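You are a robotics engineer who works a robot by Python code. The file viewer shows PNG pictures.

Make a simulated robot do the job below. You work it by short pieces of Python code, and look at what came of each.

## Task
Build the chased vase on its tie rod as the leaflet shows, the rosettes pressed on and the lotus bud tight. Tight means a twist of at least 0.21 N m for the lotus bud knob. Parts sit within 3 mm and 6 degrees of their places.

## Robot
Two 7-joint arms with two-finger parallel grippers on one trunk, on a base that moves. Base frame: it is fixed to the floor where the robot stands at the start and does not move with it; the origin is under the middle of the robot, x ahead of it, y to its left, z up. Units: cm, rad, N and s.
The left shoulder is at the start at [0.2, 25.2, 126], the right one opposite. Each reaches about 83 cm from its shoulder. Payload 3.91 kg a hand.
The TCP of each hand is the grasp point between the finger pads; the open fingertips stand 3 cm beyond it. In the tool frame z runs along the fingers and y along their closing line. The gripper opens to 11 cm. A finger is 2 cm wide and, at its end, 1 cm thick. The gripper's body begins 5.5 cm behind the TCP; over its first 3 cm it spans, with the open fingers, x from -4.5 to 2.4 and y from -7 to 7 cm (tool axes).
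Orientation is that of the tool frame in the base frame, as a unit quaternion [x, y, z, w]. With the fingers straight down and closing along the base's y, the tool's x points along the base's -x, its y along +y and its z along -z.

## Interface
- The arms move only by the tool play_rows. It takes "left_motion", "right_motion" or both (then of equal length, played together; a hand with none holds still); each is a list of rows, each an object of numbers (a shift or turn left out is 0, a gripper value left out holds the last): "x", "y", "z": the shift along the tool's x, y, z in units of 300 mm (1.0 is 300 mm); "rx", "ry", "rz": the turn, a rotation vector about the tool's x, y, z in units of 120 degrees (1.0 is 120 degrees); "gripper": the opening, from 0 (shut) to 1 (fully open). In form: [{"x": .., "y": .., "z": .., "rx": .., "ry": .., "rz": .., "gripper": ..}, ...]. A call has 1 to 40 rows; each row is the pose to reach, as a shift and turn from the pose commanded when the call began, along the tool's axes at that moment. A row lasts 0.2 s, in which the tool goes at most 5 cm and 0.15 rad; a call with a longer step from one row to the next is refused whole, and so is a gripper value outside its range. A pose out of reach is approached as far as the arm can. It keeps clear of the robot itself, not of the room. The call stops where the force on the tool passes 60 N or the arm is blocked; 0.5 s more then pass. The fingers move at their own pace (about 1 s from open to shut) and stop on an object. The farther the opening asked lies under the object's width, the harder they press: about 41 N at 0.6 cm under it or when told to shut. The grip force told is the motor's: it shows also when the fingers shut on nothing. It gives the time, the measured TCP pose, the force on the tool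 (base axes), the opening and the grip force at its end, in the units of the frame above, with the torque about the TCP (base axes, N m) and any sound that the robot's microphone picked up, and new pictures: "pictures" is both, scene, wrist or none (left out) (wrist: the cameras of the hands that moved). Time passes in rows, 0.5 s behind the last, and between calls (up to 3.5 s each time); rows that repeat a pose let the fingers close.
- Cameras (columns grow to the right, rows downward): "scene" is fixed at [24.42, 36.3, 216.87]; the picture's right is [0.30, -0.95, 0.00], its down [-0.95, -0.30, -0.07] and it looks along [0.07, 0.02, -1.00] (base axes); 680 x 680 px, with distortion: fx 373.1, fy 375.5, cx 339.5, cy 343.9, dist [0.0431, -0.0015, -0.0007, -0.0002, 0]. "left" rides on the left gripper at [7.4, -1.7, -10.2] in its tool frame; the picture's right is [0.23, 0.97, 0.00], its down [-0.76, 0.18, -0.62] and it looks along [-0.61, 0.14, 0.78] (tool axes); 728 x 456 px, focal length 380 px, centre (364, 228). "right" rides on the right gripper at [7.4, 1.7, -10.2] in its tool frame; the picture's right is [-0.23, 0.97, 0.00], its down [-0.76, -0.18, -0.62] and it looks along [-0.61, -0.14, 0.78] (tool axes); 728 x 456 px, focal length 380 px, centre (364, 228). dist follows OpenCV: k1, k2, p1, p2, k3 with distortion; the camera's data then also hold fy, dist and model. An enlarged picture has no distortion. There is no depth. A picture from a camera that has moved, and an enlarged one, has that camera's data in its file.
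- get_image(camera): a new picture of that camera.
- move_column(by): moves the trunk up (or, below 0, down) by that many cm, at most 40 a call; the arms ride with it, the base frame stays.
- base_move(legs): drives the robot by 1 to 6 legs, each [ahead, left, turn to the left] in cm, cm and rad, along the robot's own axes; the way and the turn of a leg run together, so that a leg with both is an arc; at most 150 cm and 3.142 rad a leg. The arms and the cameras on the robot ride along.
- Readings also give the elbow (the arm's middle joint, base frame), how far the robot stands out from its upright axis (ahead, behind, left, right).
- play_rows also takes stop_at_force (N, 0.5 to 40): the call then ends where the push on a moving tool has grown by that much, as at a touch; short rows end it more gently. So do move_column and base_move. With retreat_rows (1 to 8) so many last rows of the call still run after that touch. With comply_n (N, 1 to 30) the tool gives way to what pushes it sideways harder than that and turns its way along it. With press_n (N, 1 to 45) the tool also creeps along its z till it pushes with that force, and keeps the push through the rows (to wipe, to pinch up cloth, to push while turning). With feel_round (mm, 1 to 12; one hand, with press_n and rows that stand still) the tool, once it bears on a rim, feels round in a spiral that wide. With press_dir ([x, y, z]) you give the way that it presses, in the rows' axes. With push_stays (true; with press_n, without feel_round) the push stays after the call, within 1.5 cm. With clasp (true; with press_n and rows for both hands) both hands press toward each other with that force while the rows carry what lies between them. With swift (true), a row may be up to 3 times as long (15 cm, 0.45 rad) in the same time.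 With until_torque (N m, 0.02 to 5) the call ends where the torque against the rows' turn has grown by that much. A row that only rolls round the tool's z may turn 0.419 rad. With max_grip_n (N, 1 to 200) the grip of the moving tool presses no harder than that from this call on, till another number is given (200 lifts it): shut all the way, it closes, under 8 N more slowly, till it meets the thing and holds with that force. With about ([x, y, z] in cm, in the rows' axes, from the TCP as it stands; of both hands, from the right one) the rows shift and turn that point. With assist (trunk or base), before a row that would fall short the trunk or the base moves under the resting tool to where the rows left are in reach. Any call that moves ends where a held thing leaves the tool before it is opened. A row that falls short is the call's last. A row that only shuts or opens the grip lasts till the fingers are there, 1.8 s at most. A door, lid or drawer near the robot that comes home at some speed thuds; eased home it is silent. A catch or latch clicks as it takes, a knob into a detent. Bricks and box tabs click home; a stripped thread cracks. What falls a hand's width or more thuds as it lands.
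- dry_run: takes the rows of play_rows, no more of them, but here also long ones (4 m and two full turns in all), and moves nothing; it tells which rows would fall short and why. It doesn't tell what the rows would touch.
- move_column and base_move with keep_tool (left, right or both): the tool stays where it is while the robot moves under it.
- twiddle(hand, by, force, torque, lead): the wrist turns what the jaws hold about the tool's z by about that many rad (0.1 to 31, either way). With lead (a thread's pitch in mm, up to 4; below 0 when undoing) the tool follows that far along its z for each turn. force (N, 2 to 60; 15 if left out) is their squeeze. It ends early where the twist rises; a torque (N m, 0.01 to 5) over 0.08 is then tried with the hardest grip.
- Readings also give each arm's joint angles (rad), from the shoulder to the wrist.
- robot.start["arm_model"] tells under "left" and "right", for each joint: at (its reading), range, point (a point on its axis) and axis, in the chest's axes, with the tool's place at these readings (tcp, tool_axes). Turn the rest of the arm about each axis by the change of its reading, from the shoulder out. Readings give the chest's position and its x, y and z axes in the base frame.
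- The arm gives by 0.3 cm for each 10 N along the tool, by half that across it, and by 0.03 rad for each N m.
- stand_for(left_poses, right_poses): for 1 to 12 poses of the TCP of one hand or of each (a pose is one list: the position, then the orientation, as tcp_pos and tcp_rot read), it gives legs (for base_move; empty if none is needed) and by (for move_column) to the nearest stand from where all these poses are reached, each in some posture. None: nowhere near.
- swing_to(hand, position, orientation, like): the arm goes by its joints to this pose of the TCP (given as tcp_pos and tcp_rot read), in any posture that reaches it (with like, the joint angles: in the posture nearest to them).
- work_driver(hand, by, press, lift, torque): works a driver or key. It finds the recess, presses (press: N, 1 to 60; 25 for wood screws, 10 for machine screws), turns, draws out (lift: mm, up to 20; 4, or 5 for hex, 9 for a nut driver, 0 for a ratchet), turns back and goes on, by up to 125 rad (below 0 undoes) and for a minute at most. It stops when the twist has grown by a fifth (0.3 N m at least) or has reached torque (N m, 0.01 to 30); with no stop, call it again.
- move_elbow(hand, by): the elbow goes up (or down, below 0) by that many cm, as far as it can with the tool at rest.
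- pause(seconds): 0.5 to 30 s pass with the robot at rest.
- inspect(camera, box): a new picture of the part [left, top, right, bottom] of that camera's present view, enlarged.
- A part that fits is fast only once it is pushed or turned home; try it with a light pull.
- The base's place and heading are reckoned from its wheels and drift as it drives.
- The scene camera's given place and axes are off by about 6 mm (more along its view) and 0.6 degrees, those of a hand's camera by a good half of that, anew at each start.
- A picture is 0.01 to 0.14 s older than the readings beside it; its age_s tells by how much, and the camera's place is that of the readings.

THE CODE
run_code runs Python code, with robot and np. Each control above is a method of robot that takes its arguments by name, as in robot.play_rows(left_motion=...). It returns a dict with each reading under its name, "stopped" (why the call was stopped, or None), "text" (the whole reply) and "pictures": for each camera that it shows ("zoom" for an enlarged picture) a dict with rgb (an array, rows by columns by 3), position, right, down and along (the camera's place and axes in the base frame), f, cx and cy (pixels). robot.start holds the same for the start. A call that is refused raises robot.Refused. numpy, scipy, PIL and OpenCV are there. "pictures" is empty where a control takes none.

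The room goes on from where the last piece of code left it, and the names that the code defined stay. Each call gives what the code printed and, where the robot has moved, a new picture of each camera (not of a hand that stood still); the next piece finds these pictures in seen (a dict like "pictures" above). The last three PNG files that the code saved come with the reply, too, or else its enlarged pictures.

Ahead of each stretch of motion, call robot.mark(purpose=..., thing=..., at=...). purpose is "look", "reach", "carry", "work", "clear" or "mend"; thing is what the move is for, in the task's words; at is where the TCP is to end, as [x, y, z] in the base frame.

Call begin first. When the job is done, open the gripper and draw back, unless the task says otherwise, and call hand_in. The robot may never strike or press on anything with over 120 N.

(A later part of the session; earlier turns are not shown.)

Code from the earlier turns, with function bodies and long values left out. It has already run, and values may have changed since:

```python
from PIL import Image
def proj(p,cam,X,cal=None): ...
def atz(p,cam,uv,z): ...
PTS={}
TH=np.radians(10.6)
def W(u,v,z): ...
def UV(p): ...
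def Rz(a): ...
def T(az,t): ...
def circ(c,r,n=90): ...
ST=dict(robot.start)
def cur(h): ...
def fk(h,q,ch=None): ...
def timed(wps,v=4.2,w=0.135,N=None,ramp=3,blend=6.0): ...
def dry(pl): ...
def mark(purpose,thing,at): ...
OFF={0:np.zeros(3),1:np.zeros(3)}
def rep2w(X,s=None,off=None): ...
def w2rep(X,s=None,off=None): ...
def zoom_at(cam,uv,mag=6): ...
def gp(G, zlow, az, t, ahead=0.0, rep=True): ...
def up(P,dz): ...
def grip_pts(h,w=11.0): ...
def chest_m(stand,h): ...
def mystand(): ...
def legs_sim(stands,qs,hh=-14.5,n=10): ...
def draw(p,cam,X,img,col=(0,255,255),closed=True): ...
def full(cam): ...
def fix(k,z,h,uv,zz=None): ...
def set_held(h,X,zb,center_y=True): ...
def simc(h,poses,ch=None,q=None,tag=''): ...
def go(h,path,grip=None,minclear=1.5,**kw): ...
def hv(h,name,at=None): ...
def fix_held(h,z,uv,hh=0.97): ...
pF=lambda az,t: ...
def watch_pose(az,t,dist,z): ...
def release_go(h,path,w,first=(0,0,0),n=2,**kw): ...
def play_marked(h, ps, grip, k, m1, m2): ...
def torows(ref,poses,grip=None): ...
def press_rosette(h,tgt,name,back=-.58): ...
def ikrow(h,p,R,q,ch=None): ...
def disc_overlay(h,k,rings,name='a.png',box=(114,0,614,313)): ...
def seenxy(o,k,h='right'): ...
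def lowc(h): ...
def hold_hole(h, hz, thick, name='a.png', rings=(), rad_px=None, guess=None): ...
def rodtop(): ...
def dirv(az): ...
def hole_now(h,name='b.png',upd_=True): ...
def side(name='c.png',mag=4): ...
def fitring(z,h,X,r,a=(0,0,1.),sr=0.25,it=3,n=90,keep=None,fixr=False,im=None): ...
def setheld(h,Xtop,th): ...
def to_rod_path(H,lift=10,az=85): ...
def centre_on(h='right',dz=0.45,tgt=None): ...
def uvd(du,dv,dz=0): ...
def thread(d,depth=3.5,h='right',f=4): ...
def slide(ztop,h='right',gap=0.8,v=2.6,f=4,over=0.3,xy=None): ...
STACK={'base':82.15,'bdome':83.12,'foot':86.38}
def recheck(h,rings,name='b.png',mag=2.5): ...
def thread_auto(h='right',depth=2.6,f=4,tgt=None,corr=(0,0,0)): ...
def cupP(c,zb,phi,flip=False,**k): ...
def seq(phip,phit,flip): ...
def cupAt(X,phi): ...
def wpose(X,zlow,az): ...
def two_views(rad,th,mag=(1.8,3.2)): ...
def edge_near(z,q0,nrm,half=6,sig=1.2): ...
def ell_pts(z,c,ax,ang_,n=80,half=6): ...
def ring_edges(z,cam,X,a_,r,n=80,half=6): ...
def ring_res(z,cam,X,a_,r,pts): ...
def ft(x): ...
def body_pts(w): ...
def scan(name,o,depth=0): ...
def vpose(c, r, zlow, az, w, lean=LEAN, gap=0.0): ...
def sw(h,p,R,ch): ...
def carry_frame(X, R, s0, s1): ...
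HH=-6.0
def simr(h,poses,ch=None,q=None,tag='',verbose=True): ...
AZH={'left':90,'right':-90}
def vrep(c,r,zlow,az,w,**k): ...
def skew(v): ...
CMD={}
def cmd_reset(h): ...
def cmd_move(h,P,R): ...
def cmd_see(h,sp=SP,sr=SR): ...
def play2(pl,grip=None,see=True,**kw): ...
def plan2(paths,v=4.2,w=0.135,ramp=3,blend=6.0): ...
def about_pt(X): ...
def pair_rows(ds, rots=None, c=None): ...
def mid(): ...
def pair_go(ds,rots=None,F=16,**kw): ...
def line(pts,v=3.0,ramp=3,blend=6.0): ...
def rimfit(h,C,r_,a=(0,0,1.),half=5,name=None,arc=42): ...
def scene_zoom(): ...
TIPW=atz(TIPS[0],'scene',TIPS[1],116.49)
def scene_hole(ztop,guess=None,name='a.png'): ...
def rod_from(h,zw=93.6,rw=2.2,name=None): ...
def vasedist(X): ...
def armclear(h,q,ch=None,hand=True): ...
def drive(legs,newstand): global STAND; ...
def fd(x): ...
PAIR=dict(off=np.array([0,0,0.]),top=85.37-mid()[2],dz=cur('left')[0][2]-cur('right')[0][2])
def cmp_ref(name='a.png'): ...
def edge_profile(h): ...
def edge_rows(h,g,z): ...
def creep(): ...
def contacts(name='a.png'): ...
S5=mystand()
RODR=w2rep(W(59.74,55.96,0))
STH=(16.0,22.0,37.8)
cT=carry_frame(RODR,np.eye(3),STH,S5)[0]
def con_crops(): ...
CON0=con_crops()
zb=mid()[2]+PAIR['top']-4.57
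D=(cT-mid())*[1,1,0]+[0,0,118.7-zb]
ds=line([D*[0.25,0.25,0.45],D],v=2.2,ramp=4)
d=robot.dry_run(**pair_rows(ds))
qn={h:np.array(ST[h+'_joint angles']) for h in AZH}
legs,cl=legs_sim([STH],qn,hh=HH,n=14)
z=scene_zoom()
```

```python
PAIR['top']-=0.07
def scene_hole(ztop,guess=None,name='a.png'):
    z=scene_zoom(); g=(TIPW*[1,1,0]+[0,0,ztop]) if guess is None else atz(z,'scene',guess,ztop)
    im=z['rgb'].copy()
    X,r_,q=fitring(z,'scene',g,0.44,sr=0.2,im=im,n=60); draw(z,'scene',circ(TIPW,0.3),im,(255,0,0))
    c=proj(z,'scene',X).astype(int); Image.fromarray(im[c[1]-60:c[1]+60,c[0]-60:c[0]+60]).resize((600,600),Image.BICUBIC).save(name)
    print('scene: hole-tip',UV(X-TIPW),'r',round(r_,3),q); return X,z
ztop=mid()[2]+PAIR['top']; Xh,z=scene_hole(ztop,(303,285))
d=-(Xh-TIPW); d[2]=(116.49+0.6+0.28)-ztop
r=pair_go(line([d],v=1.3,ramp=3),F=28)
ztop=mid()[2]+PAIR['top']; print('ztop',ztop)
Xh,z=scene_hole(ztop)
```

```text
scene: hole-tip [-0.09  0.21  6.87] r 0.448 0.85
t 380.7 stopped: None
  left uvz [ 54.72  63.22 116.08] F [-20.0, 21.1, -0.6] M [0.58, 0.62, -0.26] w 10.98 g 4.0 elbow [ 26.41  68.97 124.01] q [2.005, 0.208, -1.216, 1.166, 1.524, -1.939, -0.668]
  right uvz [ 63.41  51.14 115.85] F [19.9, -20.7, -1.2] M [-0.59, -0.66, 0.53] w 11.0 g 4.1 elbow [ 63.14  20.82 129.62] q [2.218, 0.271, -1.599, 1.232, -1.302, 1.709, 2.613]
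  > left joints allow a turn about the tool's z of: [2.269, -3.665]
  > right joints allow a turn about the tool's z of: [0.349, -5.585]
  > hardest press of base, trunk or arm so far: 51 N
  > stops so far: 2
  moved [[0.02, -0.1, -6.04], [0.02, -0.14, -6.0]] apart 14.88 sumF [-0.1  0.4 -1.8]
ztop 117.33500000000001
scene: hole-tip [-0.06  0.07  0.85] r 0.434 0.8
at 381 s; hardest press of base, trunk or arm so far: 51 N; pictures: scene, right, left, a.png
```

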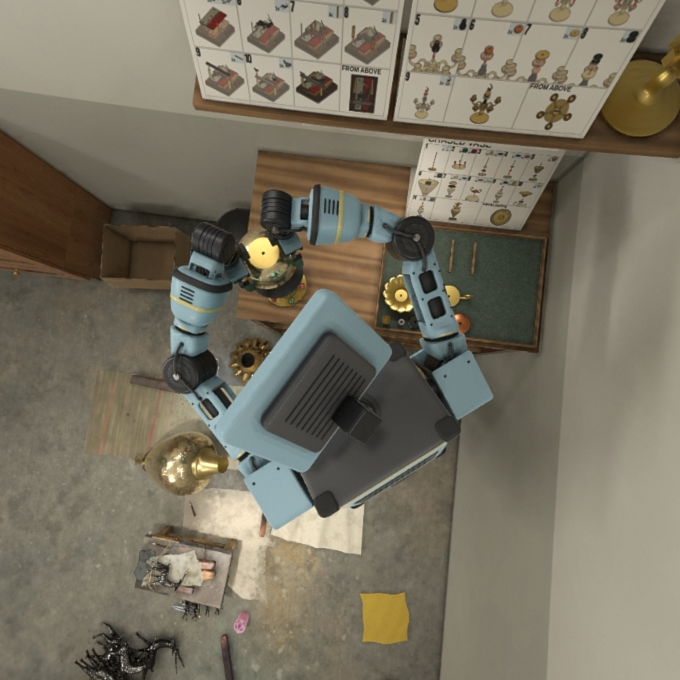

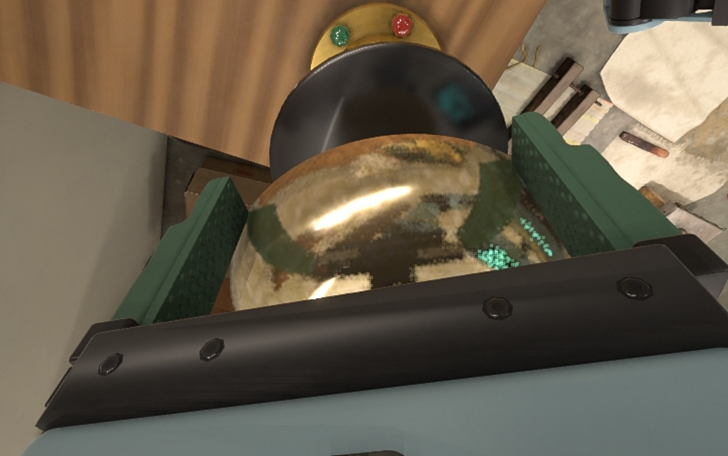

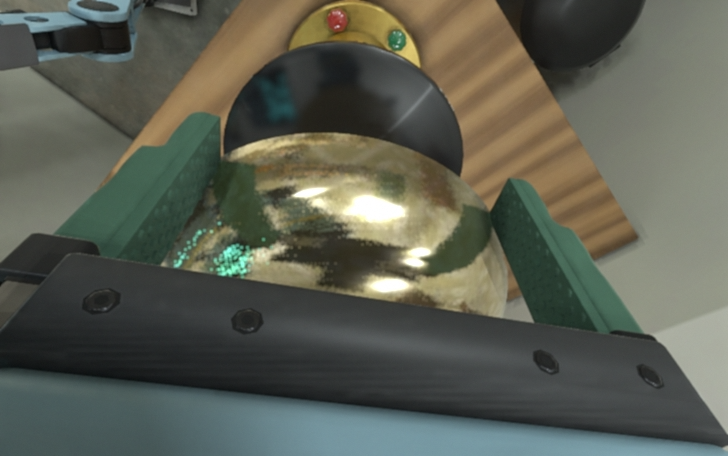

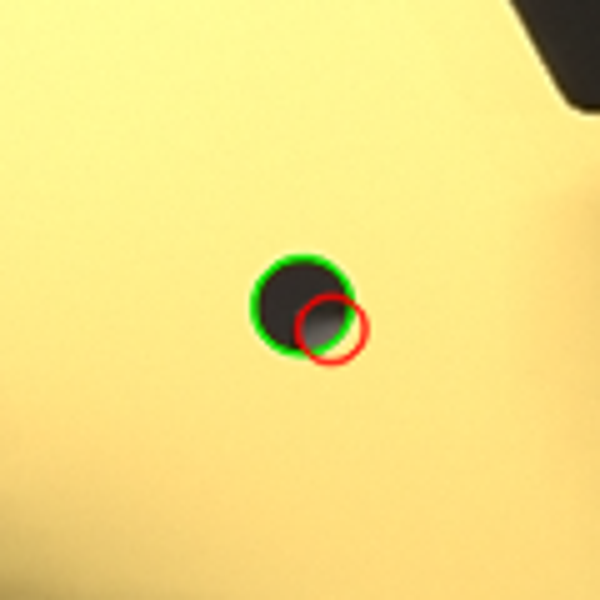

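```python
d=-(Xh-TIPW); d[2]=0
r=pair_go([d+[0,0,-0.15],d+[0,0,-0.4],d+[0,0,-0.62],d+[0,0,-0.85]],F=28)
ztop=mid()[2]+PAIR['top']; print('ztop',ztop)
Xh,z=scene_hole(ztop)
```

```text
t 381.9 stopped: None
  left uvz [ 54.99  63.05 115.3 ] F [-19.3, 19.6, -1.5] M [0.6, 0.61, -0.29] w 10.98 g 4.7 elbow [ 26.49  68.86 123.2 ] q [1.99, 0.211, -1.22, 1.178, 1.515, -1.927, -0.663]
  right uvz [ 63.47  51.05 115.12] F [20.0, -19.7, -1.7] M [-0.59, -0.59, 0.44] w 11.0 g 4.1 elbow [ 63.51  20.49 129.06] q [2.208, 0.281, -1.604, 1.25, -1.309, 1.695, 2.618]
  > left joints allow a turn about the tool's z of: [2.269, -3.665]
  > right joints allow a turn about the tool's z of: [0.349, -5.585]
  > hardest press of base, trunk or arm so far: 51 N
  > stops so far: 2
  moved [[0.26, -0.17, -0.78], [0.07, -0.08, -0.73]] apart 14.7 sumF [ 0.7 -0.1 -3.2]
ztop 116.58000000000001
scene: hole-tip [ 0.01 -0.04  0.09] r 0.443 0.9
at 382 s; hardest press of base, trunk or arm so far: 51 N; pictures: scene, right, left, a.png
```

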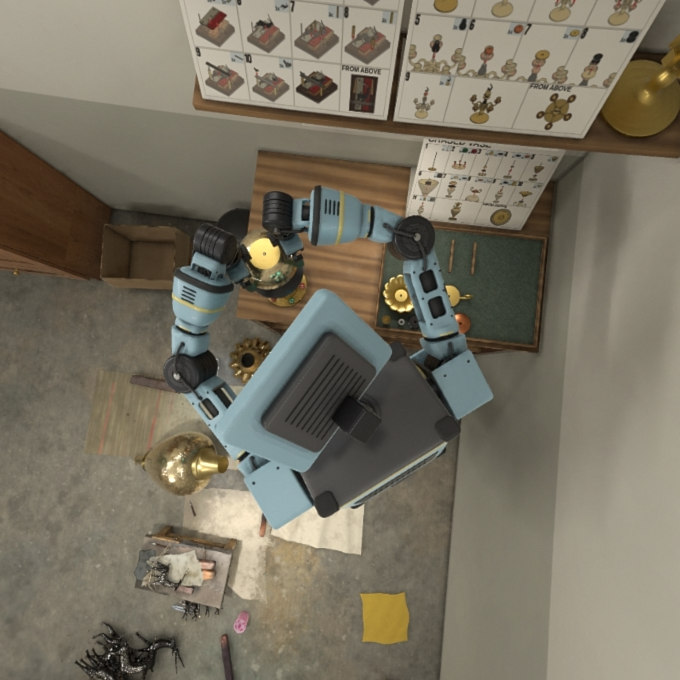

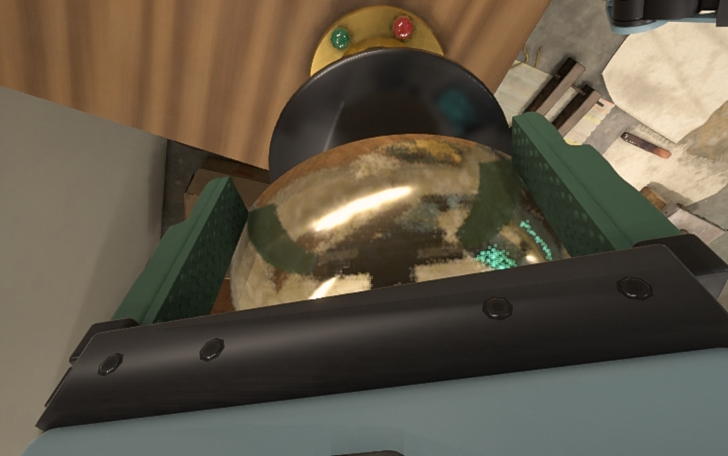

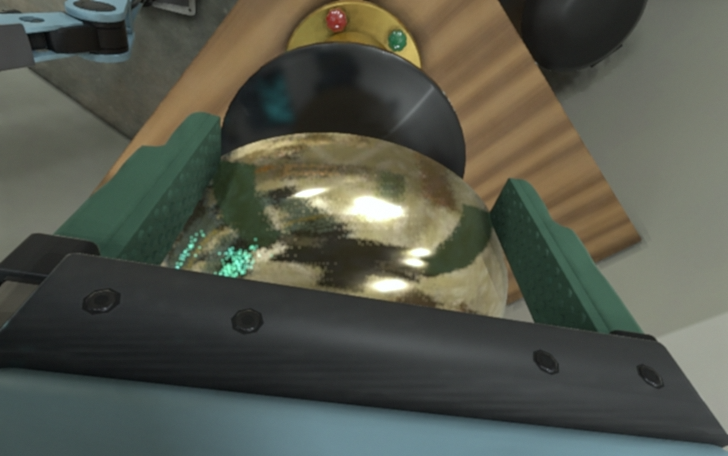

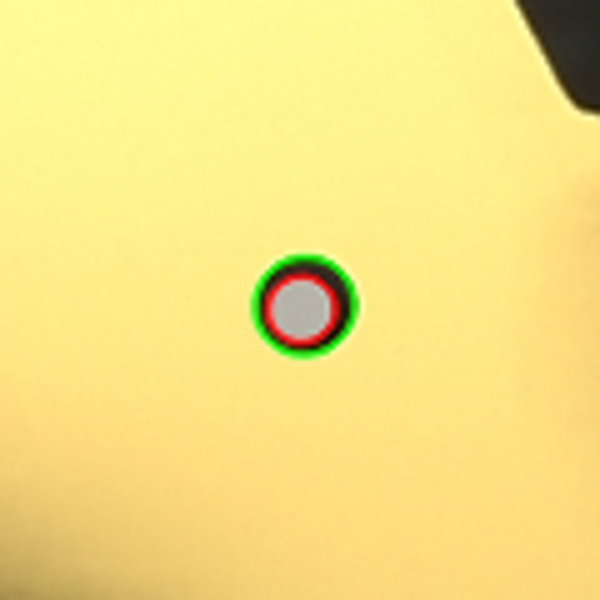

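```python
D=uvd(0,0.02,105.8-ztop)
ds=line([D],v=1.6,ramp=3)
d=robot.dry_run(**pair_rows(ds)); print(d['text'],len(ds)); assert 'every row' in d['text']
r=pair_go(ds,F=28); ztop=mid()[2]+PAIR['top']; print('ztop',ztop,UV(mid()))
Image.fromarray(np.vstack([CON0,con_crops()])).save('b.png')
```

```text
every row is in reach 10
t 384.2 stopped: None
  left uvz [ 54.94  63.17 104.59] F [-18.0, 20.9, 1.6] M [0.6, 0.58, -0.19] w 10.98 g 4.0 elbow [ 25.07  69.53 117.07] q [1.805, 0.258, -1.272, 1.285, 1.403, -1.787, -0.642]
  right uvz [ 63.49  51.11 104.37] F [18.7, -20.2, 2.7] M [-0.58, -0.58, 0.47] w 11.0 g 4.1 elbow [ 64.63  20.19 124.17] q [2.051, 0.312, -1.679, 1.347, -1.421, 1.527, 2.66]
  > left joints allow a turn about the tool's z of: [2.269, -3.665]
  > right joints allow a turn about the tool's z of: [0.349, -5.585]
  > hardest press of base, trunk or arm so far: 51 N
  > stops so far: 2
  moved [[-0.05, 0.12, -10.71], [0.01, 0.06, -10.75]] apart 14.78 sumF [0.7 0.7 4.3]
ztop 105.85000000000001 [ 59.21  57.14 104.48]
at 384 s; hardest press of base, trunk or arm so far: 51 N; pictures: scene, right, left, b.png
```

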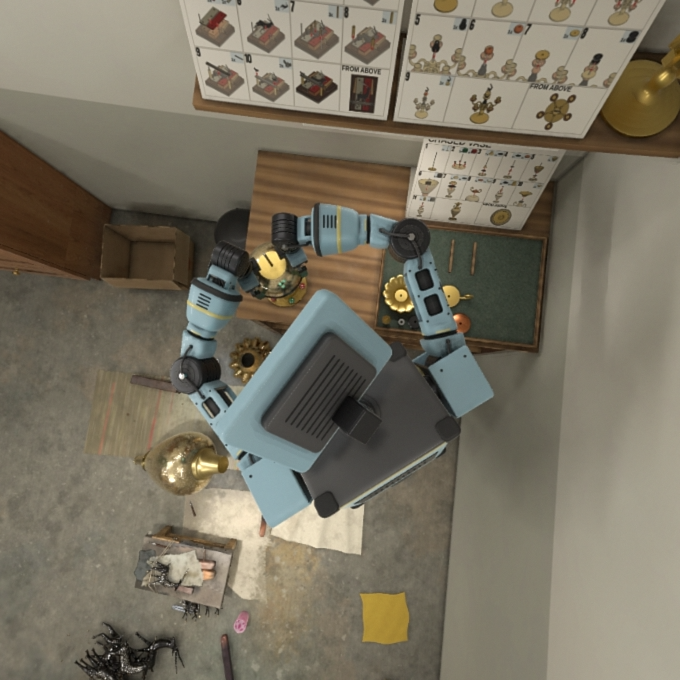

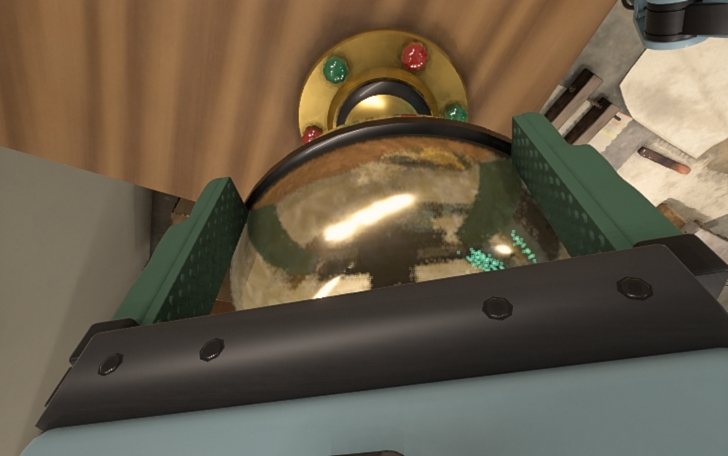

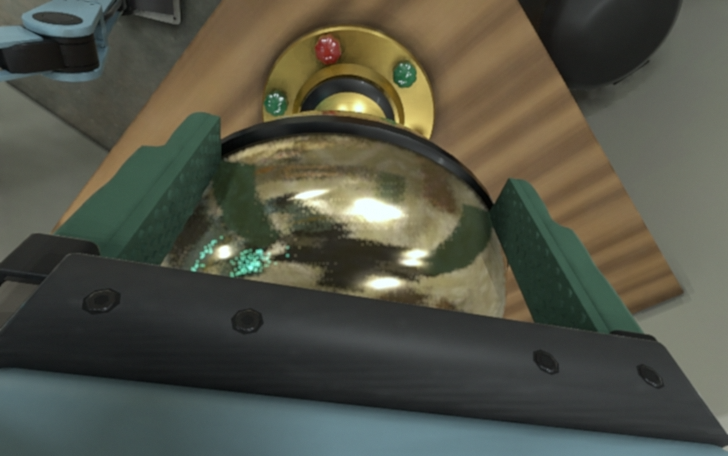

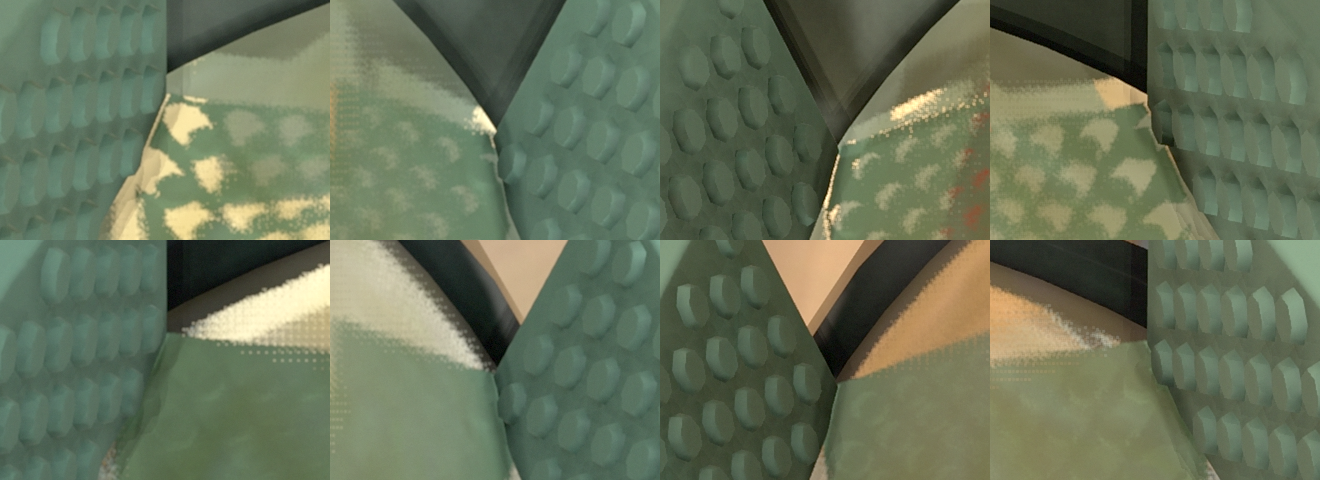

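```python
STACK['dome']=105.8
PROFILE=[(80,7.9),(81.8,7.9),(82.4,7.2),(82.5,4.5),(89.7,3.6),(95,6.8),(100.3,8.55),(100.4,8.92),(101.2,8.92),(101.25,8.55),(103.2,8.2),(104.8,6.8),(105.8,4.1),(105.85,0.4),(117,0.4)]
# this stand's drift: the hands' middle is on the rod now
OFF[6][:2]+=(TIPW-rep2w(mid()))[:2]; RT=mid()*[1,1,0]+[0,0,116.49]; print(OFF[6],UV(RT))
ROD=TIPW*[1,1,0]
def gpw(G,zlow,az,t,ahead=0.0): return gp(G,zlow,az,t,ahead,rep=False)
def lip_pose(c,zfloor,az,s=28,rt=4.9,dz=2.05,camside=1):
    d=Rz(np.radians(az)+TH)@[1.,0,0]; zt=d*np.cos(np.radians(s))-np.array([0,0,1.])*np.sin(np.radians(s)); xt=np.cross(d,[0,0,1.])*camside
    R=np.array([xt,np.cross(zt,xt),zt]).T; tip=np.array([c[0],c[1],zfloor+dz])-d*rt; return tip-zt*3,R
def tour(h,q,ch,stops,tag):
    P0=fk(h,q,ch)[:2]
    for name,wps in stops:
        ps=timed([P0]+wps); q=simr(h,ps,ch=ch,q=q,tag=f'{tag} {name:9s}'); P0=wps[-1]
    return q
GW={'left':8.,'right':8.}
qR=np.array(ST['right_joint angles']); qL=np.array(ST['left_joint angles'])
for Sx in(mystand(),(16,30,20.),(16,27,27.)):
    ch=chest_m(Sx,HH); print('stand',np.round(Sx,1))
    via=(W(68,25,112),T(60,25)); st=[('out',[(W(68,40,114),T(0,10))])]
    for n,az,t,zl in(('handles',90,32,81.05),('copper',30,32,81.0),('neck',30,40,84.5),('small',30,35,81.0)):
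        G=gpw(PTS[n],zl,az,t); Hh=gpw(ROD,117.8+zl-80.8,90,t)
        st+=[(n,[via,up(G,12),G]),('  rod',[up(G,12),via,(Hh[0]-uvd(0,14),Hh[1]),Hh,up(Hh,-8)])]
    tour('right',qR,ch,st,'')
```

```text
[ 0.36 -1.16 -0.01] [ 59.21  57.14 116.49]
stand [15.9 22.3 38.7]
 out       right R err 0.01 clear -0.9 margin 0.35 q [ 2.32  0.62 -1.71  1.7  -1.42  1.65  1.73] elbow [ 67.2    9.35 130.09] min v 9.4
 handles   right R err 0.01 clear 10.2 margin 0.06 q [ 2.19  2.32 -2.28  2.05 -1.42  0.98 -1.29] elbow [ 36.32 -26.67 112.08] min v -26.8
   rod     right R err 0.01 clear 1.3 margin 0.06 q [ 2.    0.45 -1.37  1.69 -1.67  1.27  0.37] elbow [ 67.39  16.08 122.31] min v -27.5
 copper    right R err 7.17 clear 1.9 margin 0.0 q [ 1.61  2.48 -2.48  2.41 -0.11 -0.26 -2.01] elbow [ 30.31 -26.6  125.09] min v -26.6
   rod     right R err 7.73 clear 1.7 margin 0.0 q [-1.09  2.55  1.7   1.73 -1.66  1.19  0.44] elbow [ 68.41  11.35 123.52] min v -26.5
 neck      right R err 11.07 clear 1.7 margin 0.0 q [-1.15  0.31  0.57  2.51 -2.54  0.39  0.13] elbow [ 18.91 -22.63 114.95] min v -22.6
   rod     right R err 11.02 clear 3.1 margin 0.0 q [ 1.73  0.4  -0.95  1.76 -1.91  1.47  0.33] elbow [ 66.81  17.19 114.97] min v -24.8
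 small     right R err 14.0 clear 2.9 margin 0.0 q [ 1.92  2.29 -2.57  2.51 -2.86  0.53  0.87] elbow [ 35.74 -27.43 117.16] min v -27.4
   rod     right R err 13.99 clear 1.0 margin 0.0 q [-0.87  2.56  1.39  1.76 -1.53  0.93  0.44] elbow [ 67.29  11.12 129.02] min v -27.4
stand [16. 30. 20.]
 out       right R err 0.01 clear 8.2 margin 0.36 q [ 2.27  0.38 -1.65  1.58 -1.42  1.61  1.54] elbow [ 61.1    9.45 130.26] min v 9.4
 handles   right R err 0.0 clear 10.2 margin 0.29 q [ 1.87  1.71 -2.13  1.83 -1.04  0.8  -1.51] elbow [ 38.72 -23.99 118.04] min v -24.9
   rod     right R err 0.01 clear 1.3 margin 0.29 q [ 2.12  0.24 -1.53  1.6  -1.47  1.1   0.18] elbow [ 61.61  14.52 126.11] min v -24.9
 copper    right R err 1.68 clear 1.9 margin 0.0 q [ 1.74  2.18 -2.26  2.28 -2.25  0.33  0.2 ] elbow [ 23.1  -24.68 120.83] min v -25.2
   rod     right R err 1.68 clear 1.3 margin 0.0 q [ 1.79  0.15 -1.11  1.61 -1.79  1.46  0.15] elbow [ 61.51  17.15 116.38] min v -24.6
 neck      right R err 6.18 clear 1.8 margin 0.0 q [ 1.83  2.17 -2.38  2.5  -2.86  0.43  0.77] elbow [ 23.12 -24.71 118.97] min v -24.8
   rod     right R err 15.58 clear 7.8 margin 0.0 q [-0.84  2.57  1.43  1.79 -1.47  0.81  0.36] elbow [ 60.8    2.85 129.96] min v -24.8
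 small     right R err 14.0 clear 7.6 margin 0.0 q [ 2.01  1.89 -2.56  2.51 -2.86  0.66  0.95] elbow [ 32.34 -25.04 116.24] min v -25.1
   rod     right R err 17.62 clear 8.1 margin 0.0 q [-0.81  2.56  1.34  1.8  -1.46  0.79  0.37] elbow [ 60.6    2.71 130.46] min v -25.1
stand [16. 27. 27.]
 out       right R err 0.01 clear 4.8 margin 0.36 q [ 2.29  0.46 -1.67  1.63 -1.42  1.63  1.62] elbow [ 63.61   9.26 130.28] min v 9.3
 handles   right R err 0.0 clear 10.2 margin 0.19 q [ 2.05  1.93 -2.27  1.93 -1.2   0.83 -1.4 ] elbow [ 38.36 -25.77 116.42] min v -26.3
   rod     right R err 0.01 clear 1.3 margin 0.19 q [ 2.1   0.31 -1.5   1.63 -1.54  1.14  0.26] elbow [ 64.    14.86 125.29] min v -26.3
 copper    right R err 4.43 clear 1.9 margin 0.01 q [ 1.76  2.35 -2.35  2.34 -2.4   0.33  0.29] elbow [ 23.83 -25.45 121.11] min v -25.4
   rod     right R err 14.79 clear 5.6 margin 0.0 q [-0.93  2.55  1.52  1.77 -1.55  1.02  0.4 ] elbow [ 64.44   5.36 127.65] min v -25.4
 neck      right R err 14.19 clear 5.9 margin 0.0 q [-0.49 -0.05  0.86  2.51 -2.14  1.22 -0.6 ] elbow [11.41 -4.45 95.81] min v -21.4
   rod     right R err 8.21 clear 3.1 margin 0.0 q [ 1.73  0.25 -0.97  1.71 -1.88  1.46  0.22] elbow [ 63.69  16.61 114.84] min v -17.2
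 small     right R err 10.9 clear 2.9 margin 0.0 q [ 1.97  2.04 -2.57  2.51 -2.86  0.61  0.92] elbow [ 33.97 -26.31 116.32] min v -26.3
   rod     right R err 13.16 clear 5.5 margin 0.0 q [-0.92  2.57  1.46  1.77 -1.54  0.93  0.41] elbow [ 64.43   5.86 127.74] min v -26.3
at 384 s; hardest press of base, trunk or arm so far: 51 N; pictures: none, as the robot has not moved
```

```python
for Sx in(mystand(),(16,30,20.),(16.5,33,13.)):
    ch=chest_m(Sx,HH); print('stand',np.round(Sx,1))
    via=(W(68,25,112),T(50,20)); st=[('out',[(W(68,40,114),T(0,10))])]
    for n,az,t,zl in(('handles',90,32,81.05),('copper',-35,30,81.0),('neck',-35,25,84.5),('small',-30,15,81.0)):
        G=gpw(PTS[n],zl,az,t); Hh=gpw(ROD,117.8+zl-80.8,90,t); v2=(G[0]+uvd(8,3,15),T(az if az>0 else az+15,t-8))
        st+=[(n,[via,v2,up(G,5),G]),('  rod',[up(G,5),v2,via,(Hh[0]-uvd(0,14),Hh[1]),Hh,up(Hh,-4)])]
    q=tour('right',qR,ch,st,'')
    for cs in(1,-1):
        G=lip_pose(PTS['lip'],81.0,90,camside=cs); Hh=lip_pose(ROD,118,90,camside=cs)
        tour('right',q,ch,[('lip%d'%cs,[(W(66,30,112),T(90,40)),(G[0]+uvd(0,-5,10),G[1]),G]),('  rod',[up(G,12),(Hh[0]-uvd(0,12),Hh[1]),Hh,up(Hh,-5)])],'')
    G=gpw(PTS['spacer'],81.6,0,0.01); Hh=gpw(ROD,118.5,60,0.01)
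    tour('right',q,ch,[('spacer',[via,up(G,10),G]),('  rod',[up(G,10),(W(66,25,112),T(30,0)),(Hh[0]-uvd(0,14),Hh[1]),Hh,up(Hh,-4)])],'')
```

```text
stand [15.9 22.3 38.7]
 out       right R err 0.01 clear -0.9 margin 0.35 q [ 2.32  0.62 -1.71  1.7  -1.42  1.65  1.73] elbow [ 67.2    9.35 130.09] min v 9.4
 handles   right R err 0.01 clear 10.2 margin 0.18 q [ 2.2   2.33 -2.28  2.05 -1.43  1.   -1.29] elbow [ 36.16 -26.61 111.79] min v -26.6
   rod     right R err 0.01 clear 3.1 margin 0.18 q [ 2.1   0.44 -1.39  1.64 -1.58  1.28  0.35] elbow [ 66.93  16.19 125.4 ] min v -27.2
 copper    right R err 7.77 clear 2.8 margin 0.0 q [ 2.16  2.57 -2.57  2.51 -2.86  1.27  1.6 ] elbow [ 27.81 -25.38 110.8 ] min v -27.1
   rod     right R err 9.59 clear 2.3 margin 0.0 q [-0.74  2.57  1.34  1.68 -1.35  1.    0.39] elbow [ 66.15  10.21 132.55] min v -27.2
 neck      right R err 10.9 clear 2.4 margin 0.0 q [-0.51  0.9   0.12  2.51 -2.86  1.69  1.93] elbow [ 41.68 -23.09 104.02] min v -23.1
   rod     right R err 10.9 clear 3.3 margin 0.0 q [ 2.04  0.3  -1.17  1.47 -1.63  1.6   0.28] elbow [ 65.4   20.39 124.42] min v -22.7
 small     right R err 7.62 clear 2.8 margin 0.0 q [-0.06  1.08 -0.38  2.51 -2.68  1.7   2.15] elbow [ 50.42 -19.22 103.12] min v -19.2
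   rod     right R err 7.62 clear 3.1 margin 0.0 q [ 2.08  0.23 -1.3   1.35 -1.55  1.65  0.24] elbow [ 64.13  22.45 125.31] min v -19.1
 lip1      right R err 0.01 clear 2.9 margin 0.04 q [ 1.94  1.96 -2.53  2.   -0.14  0.58 -0.77] elbow [ 46.84 -25.48 116.84] min v -27.0
   rod     right R err 1.01 clear 4.1 margin 0.0 q [-0.33  2.53  0.69  2.15  0.19 -0.17  0.41] elbow [ 61.94   4.63 140.14] min v -26.3
 lip-1     right R err 1.28 clear 2.9 margin 0.0 q [ 2.61  2.57 -2.5   2.03 -1.24  1.11 -3.  ] elbow [ 32.92 -21.45 100.51] min v -27.4
   rod     right R err 1.15 clear 4.1 margin 0.0 q [ 2.07  0.87 -1.55  2.15 -1.99  0.67 -0.91] elbow [ 68.71   2.21 123.05] min v -25.5
 spacer    right R err 5.43 clear 2.7 margin 0.0 q [ 0.26  1.22 -0.56  2.51 -2.27  1.51  1.72] elbow [ 55.96 -17.23 106.47] min v -17.2
   rod     right R err 5.45 clear 2.1 margin 0.0 q [ 2.25  0.05 -1.58  1.   -1.29  1.75  0.6 ] elbow [ 59.61  26.63 130.23] min v -17.2
stand [16. 30. 20.]
 out       right R err 0.01 clear 8.2 margin 0.36 q [ 2.27  0.38 -1.65  1.58 -1.42  1.61  1.54] elbow [ 61.1    9.45 130.26] min v 9.4
 handles   right R err 0.0 clear 10.2 margin 0.39 q [ 1.82  1.71 -2.09  1.83 -1.03  0.8  -1.52] elbow [ 38.87 -23.96 118.24] min v -24.5
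   rod     right R err 0.01 clear 3.1 margin 0.39 q [ 2.17  0.22 -1.47  1.56 -1.41  1.17  0.15] elbow [ 61.16  14.82 127.79] min v -24.5
 copper    right R err 2.6 clear 2.8 margin 0.0 q [ 2.08  2.01 -2.55  2.48 -2.86  1.25  1.83] elbow [ 28.66 -25.01 115.04] min v -25.3
   rod     right R err 2.82 clear 3.1 margin 0.0 q [ 1.91  0.13 -1.13  1.53 -1.69  1.5   0.15] elbow [ 61.41  17.95 120.46] min v -25.3
 neck      right R err 5.56 clear 2.8 margin 0.0 q [ 0.28  1.54 -0.68  2.51 -2.6   1.41  2.15] elbow [ 42.81 -22.39 116.32] min v -22.9
   rod     right R err 5.57 clear 3.3 margin 0.0 q [ 2.07  0.08 -1.19  1.39 -1.54  1.55  0.12] elbow [ 60.39  19.33 125.46] min v -22.7
 small     right R err 3.27 clear 2.8 margin 0.0 q [ 0.4   1.24 -0.74  2.51 -2.55  1.59  2.  ] elbow [ 42.66 -19.91 106.89] min v -19.9
   rod     right R err 3.25 clear 3.1 margin 0.0 q [ 2.12  0.01 -1.33  1.27 -1.47  1.59  0.08] elbow [ 59.18  21.72 126.54] min v -19.8
 lip1      right R err 0.01 clear 2.9 margin 0.37 q [ 1.14  1.54 -1.64  1.79 -0.11  0.73 -0.71] elbow [ 43.41 -22.13 116.45] min v -24.0
   rod     right R err 0.01 clear 4.1 margin 0.17 q [ 1.73  0.59 -1.16  2.04 -1.8   0.85  1.8 ] elbow [ 62.16   2.66 115.06] min v -24.0
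 lip-1     right R err 4.97 clear 2.9 margin 0.0 q [ 2.97  2.57 -2.57  1.93 -1.36  1.46 -2.99] elbow [ 25.4  -14.15  94.9 ] min v -24.6
   rod     right R err 4.66 clear 4.1 margin 0.0 q [ 2.63  0.5  -2.22  2.04 -1.09  0.03 -1.57] elbow [ 57.08   3.52 137.81] min v -23.6
 spacer    right R err 0.93 clear 2.7 margin 0.0 q [ 1.17  1.25 -1.42  2.44 -2.16  1.39  1.57] elbow [ 49.33 -17.34 110.78] min v -17.8
   rod     right R err 0.96 clear 2.1 margin 0.0 q [ 2.3  -0.19 -1.6   0.91 -1.22  1.71  0.43] elbow [ 54.49  27.   131.08] min v -17.8
stand [16.5 33.  13. ]
 out       right R err 0.01 clear 9.9 margin 0.36 q [ 2.26  0.3  -1.63  1.55 -1.42  1.6   1.47] elbow [ 58.88   9.8  130.21] min v 9.7
 handles   right R err 0.0 clear 10.2 margin 0.41 q [ 1.64  1.55 -1.89  1.72 -0.99  0.86 -1.58] elbow [ 37.71 -22.06 117.63] min v -22.6
   rod     right R err 0.01 clear 3.1 margin 0.47 q [ 2.16  0.15 -1.45  1.54 -1.39  1.18  0.08] elbow [ 59.23  14.83 127.57] min v -22.6
 copper    right R err 0.5 clear 2.8 margin 0.01 q [ 1.74  1.76 -2.25  2.42 -2.84  1.15  1.96] elbow [ 30.48 -23.63 118.38] min v -23.8
   rod     right R err 0.17 clear 3.1 margin 0.0 q [ 2.1   0.12 -1.37  1.51 -1.45  1.28  0.09] elbow [ 59.38  15.9  126.07] min v -23.8
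 neck      right R err 3.64 clear 2.8 margin 0.01 q [ 0.46  1.5  -0.78  2.5  -2.58  1.42  2.  ] elbow [ 37.17 -22.01 115.32] min v -22.1
   rod     right R err 3.66 clear 3.3 margin 0.01 q [ 2.08  0.01 -1.2   1.38 -1.51  1.53  0.06] elbow [ 58.61  19.22 125.76] min v -22.1
 small     right R err 1.44 clear 2.8 margin 0.0 q [ 0.98  1.3  -1.32  2.49 -2.49  1.47  2.01] elbow [ 41.48 -19.26 110.58] min v -19.4
   rod     right R err 1.72 clear 3.1 margin 0.01 q [ 2.14 -0.06 -1.35  1.26 -1.43  1.57  0.02] elbow [ 57.46  21.64 127.11] min v -19.4
 lip1      right R err 0.01 clear 2.9 margin 0.37 q [ 1.06  1.43 -1.44  1.69 -0.31  0.84 -0.53] elbow [ 39.7  -20.87 113.84] min v -22.6
   rod     right R err 0.01 clear 4.1 margin 0.26 q [ 1.86  0.56 -1.31  2.   -1.66  0.72  1.71] elbow [ 59.64   1.6  118.33] min v -22.6
 lip-1     right R err 8.32 clear 2.9 margin 0.0 q [ 2.37  1.68 -2.57  2.05 -0.87  0.69 -3.  ] elbow [ 33.85 -22.98 116.31] min v -23.2
   rod     right R err 8.02 clear 4.1 margin 0.0 q [ 2.54  0.47 -2.1   2.   -0.7   0.11 -2.03] elbow [ 55.54   2.96 135.95] min v -23.1
 spacer    right R err 0.01 clear 2.7 margin 0.03 q [ 1.53  1.19 -1.77  2.38 -2.1   1.3   1.5 ] elbow [ 47.24 -16.4  113.21] min v -17.3
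   rod     right R err 0.01 clear 2.1 margin 0.03 q [ 2.35 -0.26 -1.65  0.91 -1.13  1.67  0.36] elbow [ 52.64  27.25 132.15] min v -17.2
at 384 s; hardest press of base, trunk or arm so far: 51 N; pictures: none, as the robot has not moved
```

```python
fs=full('scene'); print('rack',[UV(atz(fs,'scene',p,3)).round(0).tolist() for p in((236,421),(300,435),(288,458),(232,443))],'gear',UV(atz(fs,'scene',(275,362),3)).round(0))
for Sx in((11.5,31,8.),(10,31,10.)):
    ch=chest_m(Sx,HH); print('stand',np.round(Sx,1))
    via=(W(68,25,112),T(50,20)); st=[('out',[(W(68,30,114),T(0,10))])]
    for n,az,t,zl in(('handles',90,32,81.05),('copper',-35,30,81.0),('neck',-10,25,84.5),('small',-30,20,81.0)):
        G=gpw(PTS[n],zl,az,t); Hh=gpw(ROD,117.8+zl-80.8,85,t); v2=(G[0]+uvd(8,3,15),T(az if az>0 else az+15,t-8))
        st+=[(n,[via,v2,up(G,5),G]),('  rod',[up(G,5),v2,via,(Hh[0]-uvd(0,14),Hh[1]),Hh,up(Hh,-4)])]
    q=tour('right',qR,ch,st,'')
    G=lip_pose(PTS['lip'],81.0,90); Hh=lip_pose(ROD,118,90)
    tour('right',q,ch,[('lip',[(W(66,30,112),T(90,40)),(G[0]+uvd(0,-5,10),G[1]),G]),('  rod',[up(G,12),(Hh[0]-uvd(0,12),Hh[1]),Hh,up(Hh,-5)])],'')
    st=[('park',[(W(40,62,114),T(90,0))])]
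    for n,zl in(('spacer',81.6),('bud',82.6)):
        G=gpw(PTS['spacer']+(uvd(0,5.5) if n=='bud' else 0),zl,90,0.01); Hh=gpw(ROD,118.5,90,0.01)
        st+=[(n,[(W(45,36,104),T(90,0)),up(G,10),G]),('  rod',[up(G,10),(W(46,36,116),T(90,0)),(Hh[0]-uvd(8,8),Hh[1]),Hh,up(Hh,-4)])]
    tour('left',qL,ch,st,'')
```

```text
rack [[-4.0, 88.0, 3.0], [-7.0, 51.0, 3.0], [-21.0, 56.0, 3.0], [-16.0, 89.0, 3.0]] gear [32. 70.  3.]
stand [11.5 31.   8. ]
 out       right R err 0.01 clear 15.4 margin 0.36 q [ 2.24  0.36 -1.64  1.45 -1.45  1.59  1.22] elbow [ 51.75   2.19 129.34] min v 2.2
 handles   right R err 0.01 clear 17.4 margin 0.42 q [ 1.49  1.28 -1.61  1.52 -1.05  0.97 -1.49] elbow [ 35.66 -22.35 114.17] min v -22.9
   rod     right R err 0.01 clear 3.0 margin 0.34 q [ 2.14 -0.05 -1.44  1.2  -1.38  1.2  -0.07] elbow [ 51.4   15.9  126.99] min v -22.9
 copper    right R err 0.01 clear 2.5 margin 0.15 q [ 1.76  1.46 -2.13  2.28 -2.67  1.21  1.97] elbow [ 30.58 -24.87 116.89] min v -25.5
   rod     right R err 0.01 clear 3.0 margin 0.15 q [ 2.18 -0.07 -1.49  1.16 -1.32  1.21 -0.09] elbow [ 50.92  16.56 128.08] min v -25.5
 neck      right R err 0.01 clear 2.5 margin 0.06 q [ 1.89  1.39 -2.14  2.4  -2.51  1.16  1.61] elbow [ 33.12 -23.97 117.61] min v -24.4
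   rod     right R err 0.01 clear 3.2 margin 0.06 q [ 2.29 -0.16 -1.51  0.98 -1.2   1.33 -0.16] elbow [ 48.88  19.26 131.11] min v -24.4
 small     right R err 0.01 clear 2.5 margin 0.14 q [ 1.87  0.97 -2.19  2.31 -2.38  1.32  2.24] elbow [ 44.21 -16.24 116.68] min v -17.0
   rod     right R err 0.01 clear 3.0 margin 0.14 q [ 2.26 -0.21 -1.56  0.93 -1.21  1.37 -0.18] elbow [ 48.6   20.88 129.88] min v -17.4
 lip       right R err 0.01 clear 2.7 margin 0.22 q [ 1.34  1.18 -1.61  1.49 -0.39  0.9  -0.39] elbow [ 37.07 -20.72 110.86] min v -23.3
   rod     right R err 0.01 clear 4.1 margin 0.52 q [ 2.18  0.38 -1.72  1.68 -1.02  0.43  1.21] elbow [ 52.29   1.75 127.15] min v -23.0
 park      left R err 0.01 clear -4.0 margin 0.17 q [ 2.2   1.14 -1.36  2.34  1.98 -1.81 -0.44] elbow [ 24.87  87.55 124.58] min v 67.7
 spacer    left R err 3.92 clear 5.6 margin 0.0 q [ 1.59 -0.4  -1.75  1.07  1.33 -1.4  -0.13] elbow [ 42.77  45.14 109.27] min v 45.1
   rod     left R err 4.0 clear 2.6 margin 0.01 q [ 2.33  0.62 -1.64  1.57  1.9  -1.73 -0.75] elbow [ 37.14  77.12 130.56] min v 45.2
 bud       left R err 0.01 clear 2.2 margin 0.07 q [ 1.82 -0.33 -1.94  1.26  1.57 -1.22 -0.1 ] elbow [ 44.96  47.49 115.12] min v 47.5
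   rod     left R err 0.01 clear 2.6 margin 0.08 q [ 2.36  0.62 -1.69  1.57  1.93 -1.7  -0.76] elbow [ 36.84  77.01 131.37] min v 47.7
stand [10. 31. 10.]
 out       right R err 0.01 clear 13.3 margin 0.36 q [ 2.24  0.39 -1.65  1.42 -1.45  1.6   1.2 ] elbow [ 51.15   2.51 129.16] min v 2.5
 handles   right R err 0.01 clear 17.4 margin 0.42 q [ 1.5   1.29 -1.63  1.48 -1.02  0.97 -1.52] elbow [ 35.6  -21.74 114.4 ] min v -22.3
   rod     right R err 0.01 clear 3.0 margin 0.38 q [ 2.14 -0.01 -1.44  1.18 -1.37  1.21 -0.09] elbow [ 50.8   16.08 126.9 ] min v -22.3
 copper    right R err 0.01 clear 2.5 margin 0.17 q [ 1.77  1.49 -2.13  2.26 -2.65  1.19  1.96] elbow [ 30.19 -24.48 117.09] min v -25.1
   rod     right R err 0.01 clear 3.0 margin 0.17 q [ 2.17 -0.04 -1.49  1.15 -1.32  1.22 -0.11] elbow [ 50.35  16.76 127.89] min v -25.1
 neck      right R err 0.01 clear 2.5 margin 0.08 q [ 1.89  1.42 -2.13  2.38 -2.5   1.15  1.59] elbow [ 32.49 -23.64 117.68] min v -24.1
   rod     right R err 0.01 clear 3.2 margin 0.08 q [ 2.28 -0.13 -1.52  0.96 -1.21  1.34 -0.18] elbow [ 48.34  19.51 130.9 ] min v -24.1
 small     right R err 0.01 clear 2.5 margin 0.16 q [ 1.87  1.02 -2.18  2.3  -2.37  1.31  2.21] elbow [ 43.36 -16.13 116.77] min v -16.9
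   rod     right R err 0.01 clear 3.0 margin 0.16 q [ 2.25 -0.18 -1.57  0.92 -1.21  1.37 -0.19] elbow [ 48.03  21.12 129.73] min v -17.3
 lip       right R err 0.01 clear 2.7 margin 0.25 q [ 1.34  1.19 -1.61  1.46 -0.36  0.91 -0.41] elbow [ 37.02 -20.1  111.13] min v -22.8
   rod     right R err 0.01 clear 4.1 margin 0.55 q [ 2.16  0.42 -1.71  1.67 -1.02  0.46  1.18] elbow [ 51.73   1.87 126.57] min v -22.5
 park      left R err 0.01 clear -3.3 margin 0.2 q [ 2.19  1.06 -1.39  2.27  1.94 -1.8  -0.48] elbow [ 23.76  86.99 125.01] min v 68.7
 spacer    left R err 6.5 clear 6.3 margin 0.0 q [ 1.53 -0.4  -1.66  0.99  1.23 -1.47 -0.18] elbow [ 40.12  45.93 107.82] min v 45.9
   rod     left R err 6.15 clear 2.6 margin 0.0 q [ 2.3   0.53 -1.63  1.45  1.88 -1.74 -0.81] elbow [ 35.95  75.69 130.51] min v 46.0
 bud       left R err 0.01 clear 2.2 margin 0.02 q [ 1.79 -0.38 -1.93  1.15  1.58 -1.24 -0.19] elbow [ 42.33  47.03 114.55] min v 47.0
   rod     left R err 0.01 clear 2.6 margin 0.03 q [ 2.35  0.53 -1.7   1.45  1.92 -1.7  -0.82] elbow [ 35.59  75.53 131.55] min v 47.3
at 384 s; hardest press of base, trunk or arm so far: 51 N; pictures: none, as the robot has not moved
```

```python
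for Sx in((12,31,6.),):
    ch=chest_m(Sx,HH); print('stand',np.round(Sx,1))
    via=(W(67,25,112),T(50,20)); st=[('out',[(W(68,30,114),T(0,10))])]
    for n,az,t,zl in(('handles',90,32,81.05),('copper',-35,30,81.0),('neck',85,32,84.5),('small',-30,22,81.0),('spacer',60,22,81.6)):
        G=gpw(PTS[n],zl,az,t); Hh=gpw(ROD,117.8+zl-80.8,80 if n!='handles' else 90,t); v2=(G[0]+uvd(8,3,15),T(az if az>0 else az+15,t-8))
        st+=[(n,[via,v2,up(G,5),G]),('  rod',[up(G,5),v2,via,(Hh[0]-uvd(0,14),Hh[1]),Hh,up(Hh,-4)])]
    q=tour('right',qR,ch,st,'')
    st=[('park',[(W(36,62,116),T(90,0))])]
    G=gpw(PTS['spacer']+uvd(0,5.5),82.6,90,0.01); Hh=gpw(ROD,119.5,90,0.01)
    st+=[('bud',[(W(44,36,104),T(90,0)),up(G,10),G]),('  rod',[up(G,10),(W(46,36,116),T(90,0)),(Hh[0]-uvd(8,8),Hh[1]),Hh,up(Hh,-4)])]
    tour('left',qL,ch,st,'')
SF=(12.0,31.0,6.0); S6=mystand()
ax_=(cur('left')[0]-cur('right')[0])*[1,1,0]; ax_/=np.linalg.norm(ax_); OUT={'left':ax_,'right':-ax_}
for h in AZH: CMD[h]['P']=cur(h)[0]-OUT[h]*1.0-[0,0,0.1]; CMD[h]['C']=np.diag([0.3**2]*3+[0.003**2]*3)
endL=carry_frame(W(42,62,116),T(100,0),SF,S6); endR=carry_frame(W(66,14,114),T(10,10),SF,S6); print(UV(endL[0]),UV(endR[0]))
paths={'left':[(cur('left')[0]+OUT['left']*2+[0,0,0.8],CMD['left']['R']),(cur('left')[0]+OUT['left']*8+[0,0,6],CMD['left']['R']),endL],
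       'right':[(cur('right')[0]+OUT['right']*2+[0,0,0.8],CMD['right']['R']),(cur('right')[0]+OUT['right']*8+[0,0,6],CMD['right']['R']),endR]}
GW={'left':11.,'right':11.}
pl=plan2(paths,v=3.6,blend=1.5); d=dry(pl); print(len(pl['left']))
qn={h:simr(h,pl[h][2:]) for h in AZH}
for h in AZH: print(h,[round(vasedist(p+grip_pts(h,11.)@R_.T),1) for p,R_ in pl[h][:8]])
print(legs_sim([SF],qn,hh=HH,n=8))
```

```text
stand [12. 31.  6.]
 out       right R err 0.01 clear 17.2 margin 0.36 q [ 2.24  0.31 -1.63  1.42 -1.45  1.59  1.21] elbow [ 51.46   2.33 129.35] min v 2.3
 handles   right R err 0.01 clear 17.4 margin 0.42 q [ 1.49  1.23 -1.59  1.51 -1.08  0.99 -1.48] elbow [ 35.39 -22.47 113.59] min v -23.0
   rod     right R err 0.01 clear 3.1 margin 0.28 q [ 2.13 -0.11 -1.42  1.13 -1.33  1.23 -0.21] elbow [ 50.92  16.34 126.62] min v -23.0
 copper    right R err 0.01 clear 2.9 margin 0.16 q [ 1.77  1.41 -2.13  2.28 -2.66  1.21  1.97] elbow [ 30.6  -25.02 116.71] min v -25.7
   rod     right R err 0.01 clear 2.9 margin 0.16 q [ 2.2  -0.11 -1.5   1.17 -1.34  1.18  0.02] elbow [ 50.33  16.5  128.65] min v -25.7
 neck      right R err 0.01 clear 2.3 margin 0.31 q [ 1.74  1.48 -1.89  2.01 -1.26  0.8  -1.12] elbow [ 28.73 -25.66 117.52] min v -25.9
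   rod     right R err 0.01 clear 3.1 margin 0.28 q [ 2.26 -0.11 -1.49  1.15 -1.28  1.19  0.  ] elbow [ 49.81  16.18 130.52] min v -25.9
 small     right R err 0.01 clear 2.4 margin 0.13 q [ 1.86  0.92 -2.18  2.31 -2.42  1.36  2.26] elbow [ 44.29 -16.01 116.24] min v -16.9
   rod     right R err 0.01 clear 2.9 margin 0.13 q [ 2.26 -0.23 -1.56  0.98 -1.24  1.31 -0.07] elbow [ 48.52  19.96 129.97] min v -17.2
 spacer    right R err 0.01 clear 2.2 margin 0.18 q [ 1.82  1.11 -2.09  2.28 -2.22  0.79  0.44] elbow [ 39.52 -20.28 116.18] min v -20.9
   rod     right R err 0.01 clear 2.9 margin 0.16 q [ 2.29 -0.23 -1.59  0.97 -1.19  1.3  -0.08] elbow [ 48.16  20.04 130.81] min v -20.8
 park      left R err 0.01 clear -4.0 margin 0.05 q [ 2.31  1.25 -1.32  2.46  2.14 -1.84 -0.36] elbow [ 23.26  88.35 125.22] min v 66.4
 bud       left R err 0.01 clear 4.5 margin 0.03 q [ 1.77 -0.27 -1.88  1.32  1.48 -1.28 -0.05] elbow [ 46.34  48.24 113.64] min v 48.2
   rod     left R err 0.01 clear 3.2 margin 0.14 q [ 2.38  0.68 -1.67  1.61  1.93 -1.74 -0.73] elbow [ 37.63  77.61 131.4 ] min v 48.4
[ 24.41  64.63 116.  ] [ 70.52  37.18 114.  ]
every row is in reach
19
 left R err 0.0 clear 1.8 margin 0.21 q [ 2.37  1.13 -1.54  2.27  2.01 -1.78 -0.32] elbow [ -2.95  76.75 127.43] min v 71.4
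 right R err 0.0 clear 3.1 margin 0.37 q [ 2.25  0.78 -1.65  1.73 -1.44  1.58  0.89] elbow [ 67.39   4.42 128.28] min v 4.4
left [np.float64(-0.6), np.float64(0.3), np.float64(1.8), np.float64(3.7), np.float64(5.7), np.float64(7.8), np.float64(8.9), np.float64(9.7)]
right [np.float64(-0.6), np.float64(0.8), np.float64(3.1), np.float64(6.2), np.float64(8.2), np.float64(8.2), np.float64(8.3), np.float64(8.3)]
([[-0.31057959019935666, 9.62025503382342, -0.5702753441689413]], array([[22.2, 20. , 17.8, 15.7, 13.7, 11.8, 10. ,  8.5],
       [13.1, 15.5, 17.9, 20.4, 22.8, 25.3, 27.6, 29.9]]))
at 384 s; hardest press of base, trunk or arm so far: 51 N; pictures: scene
```

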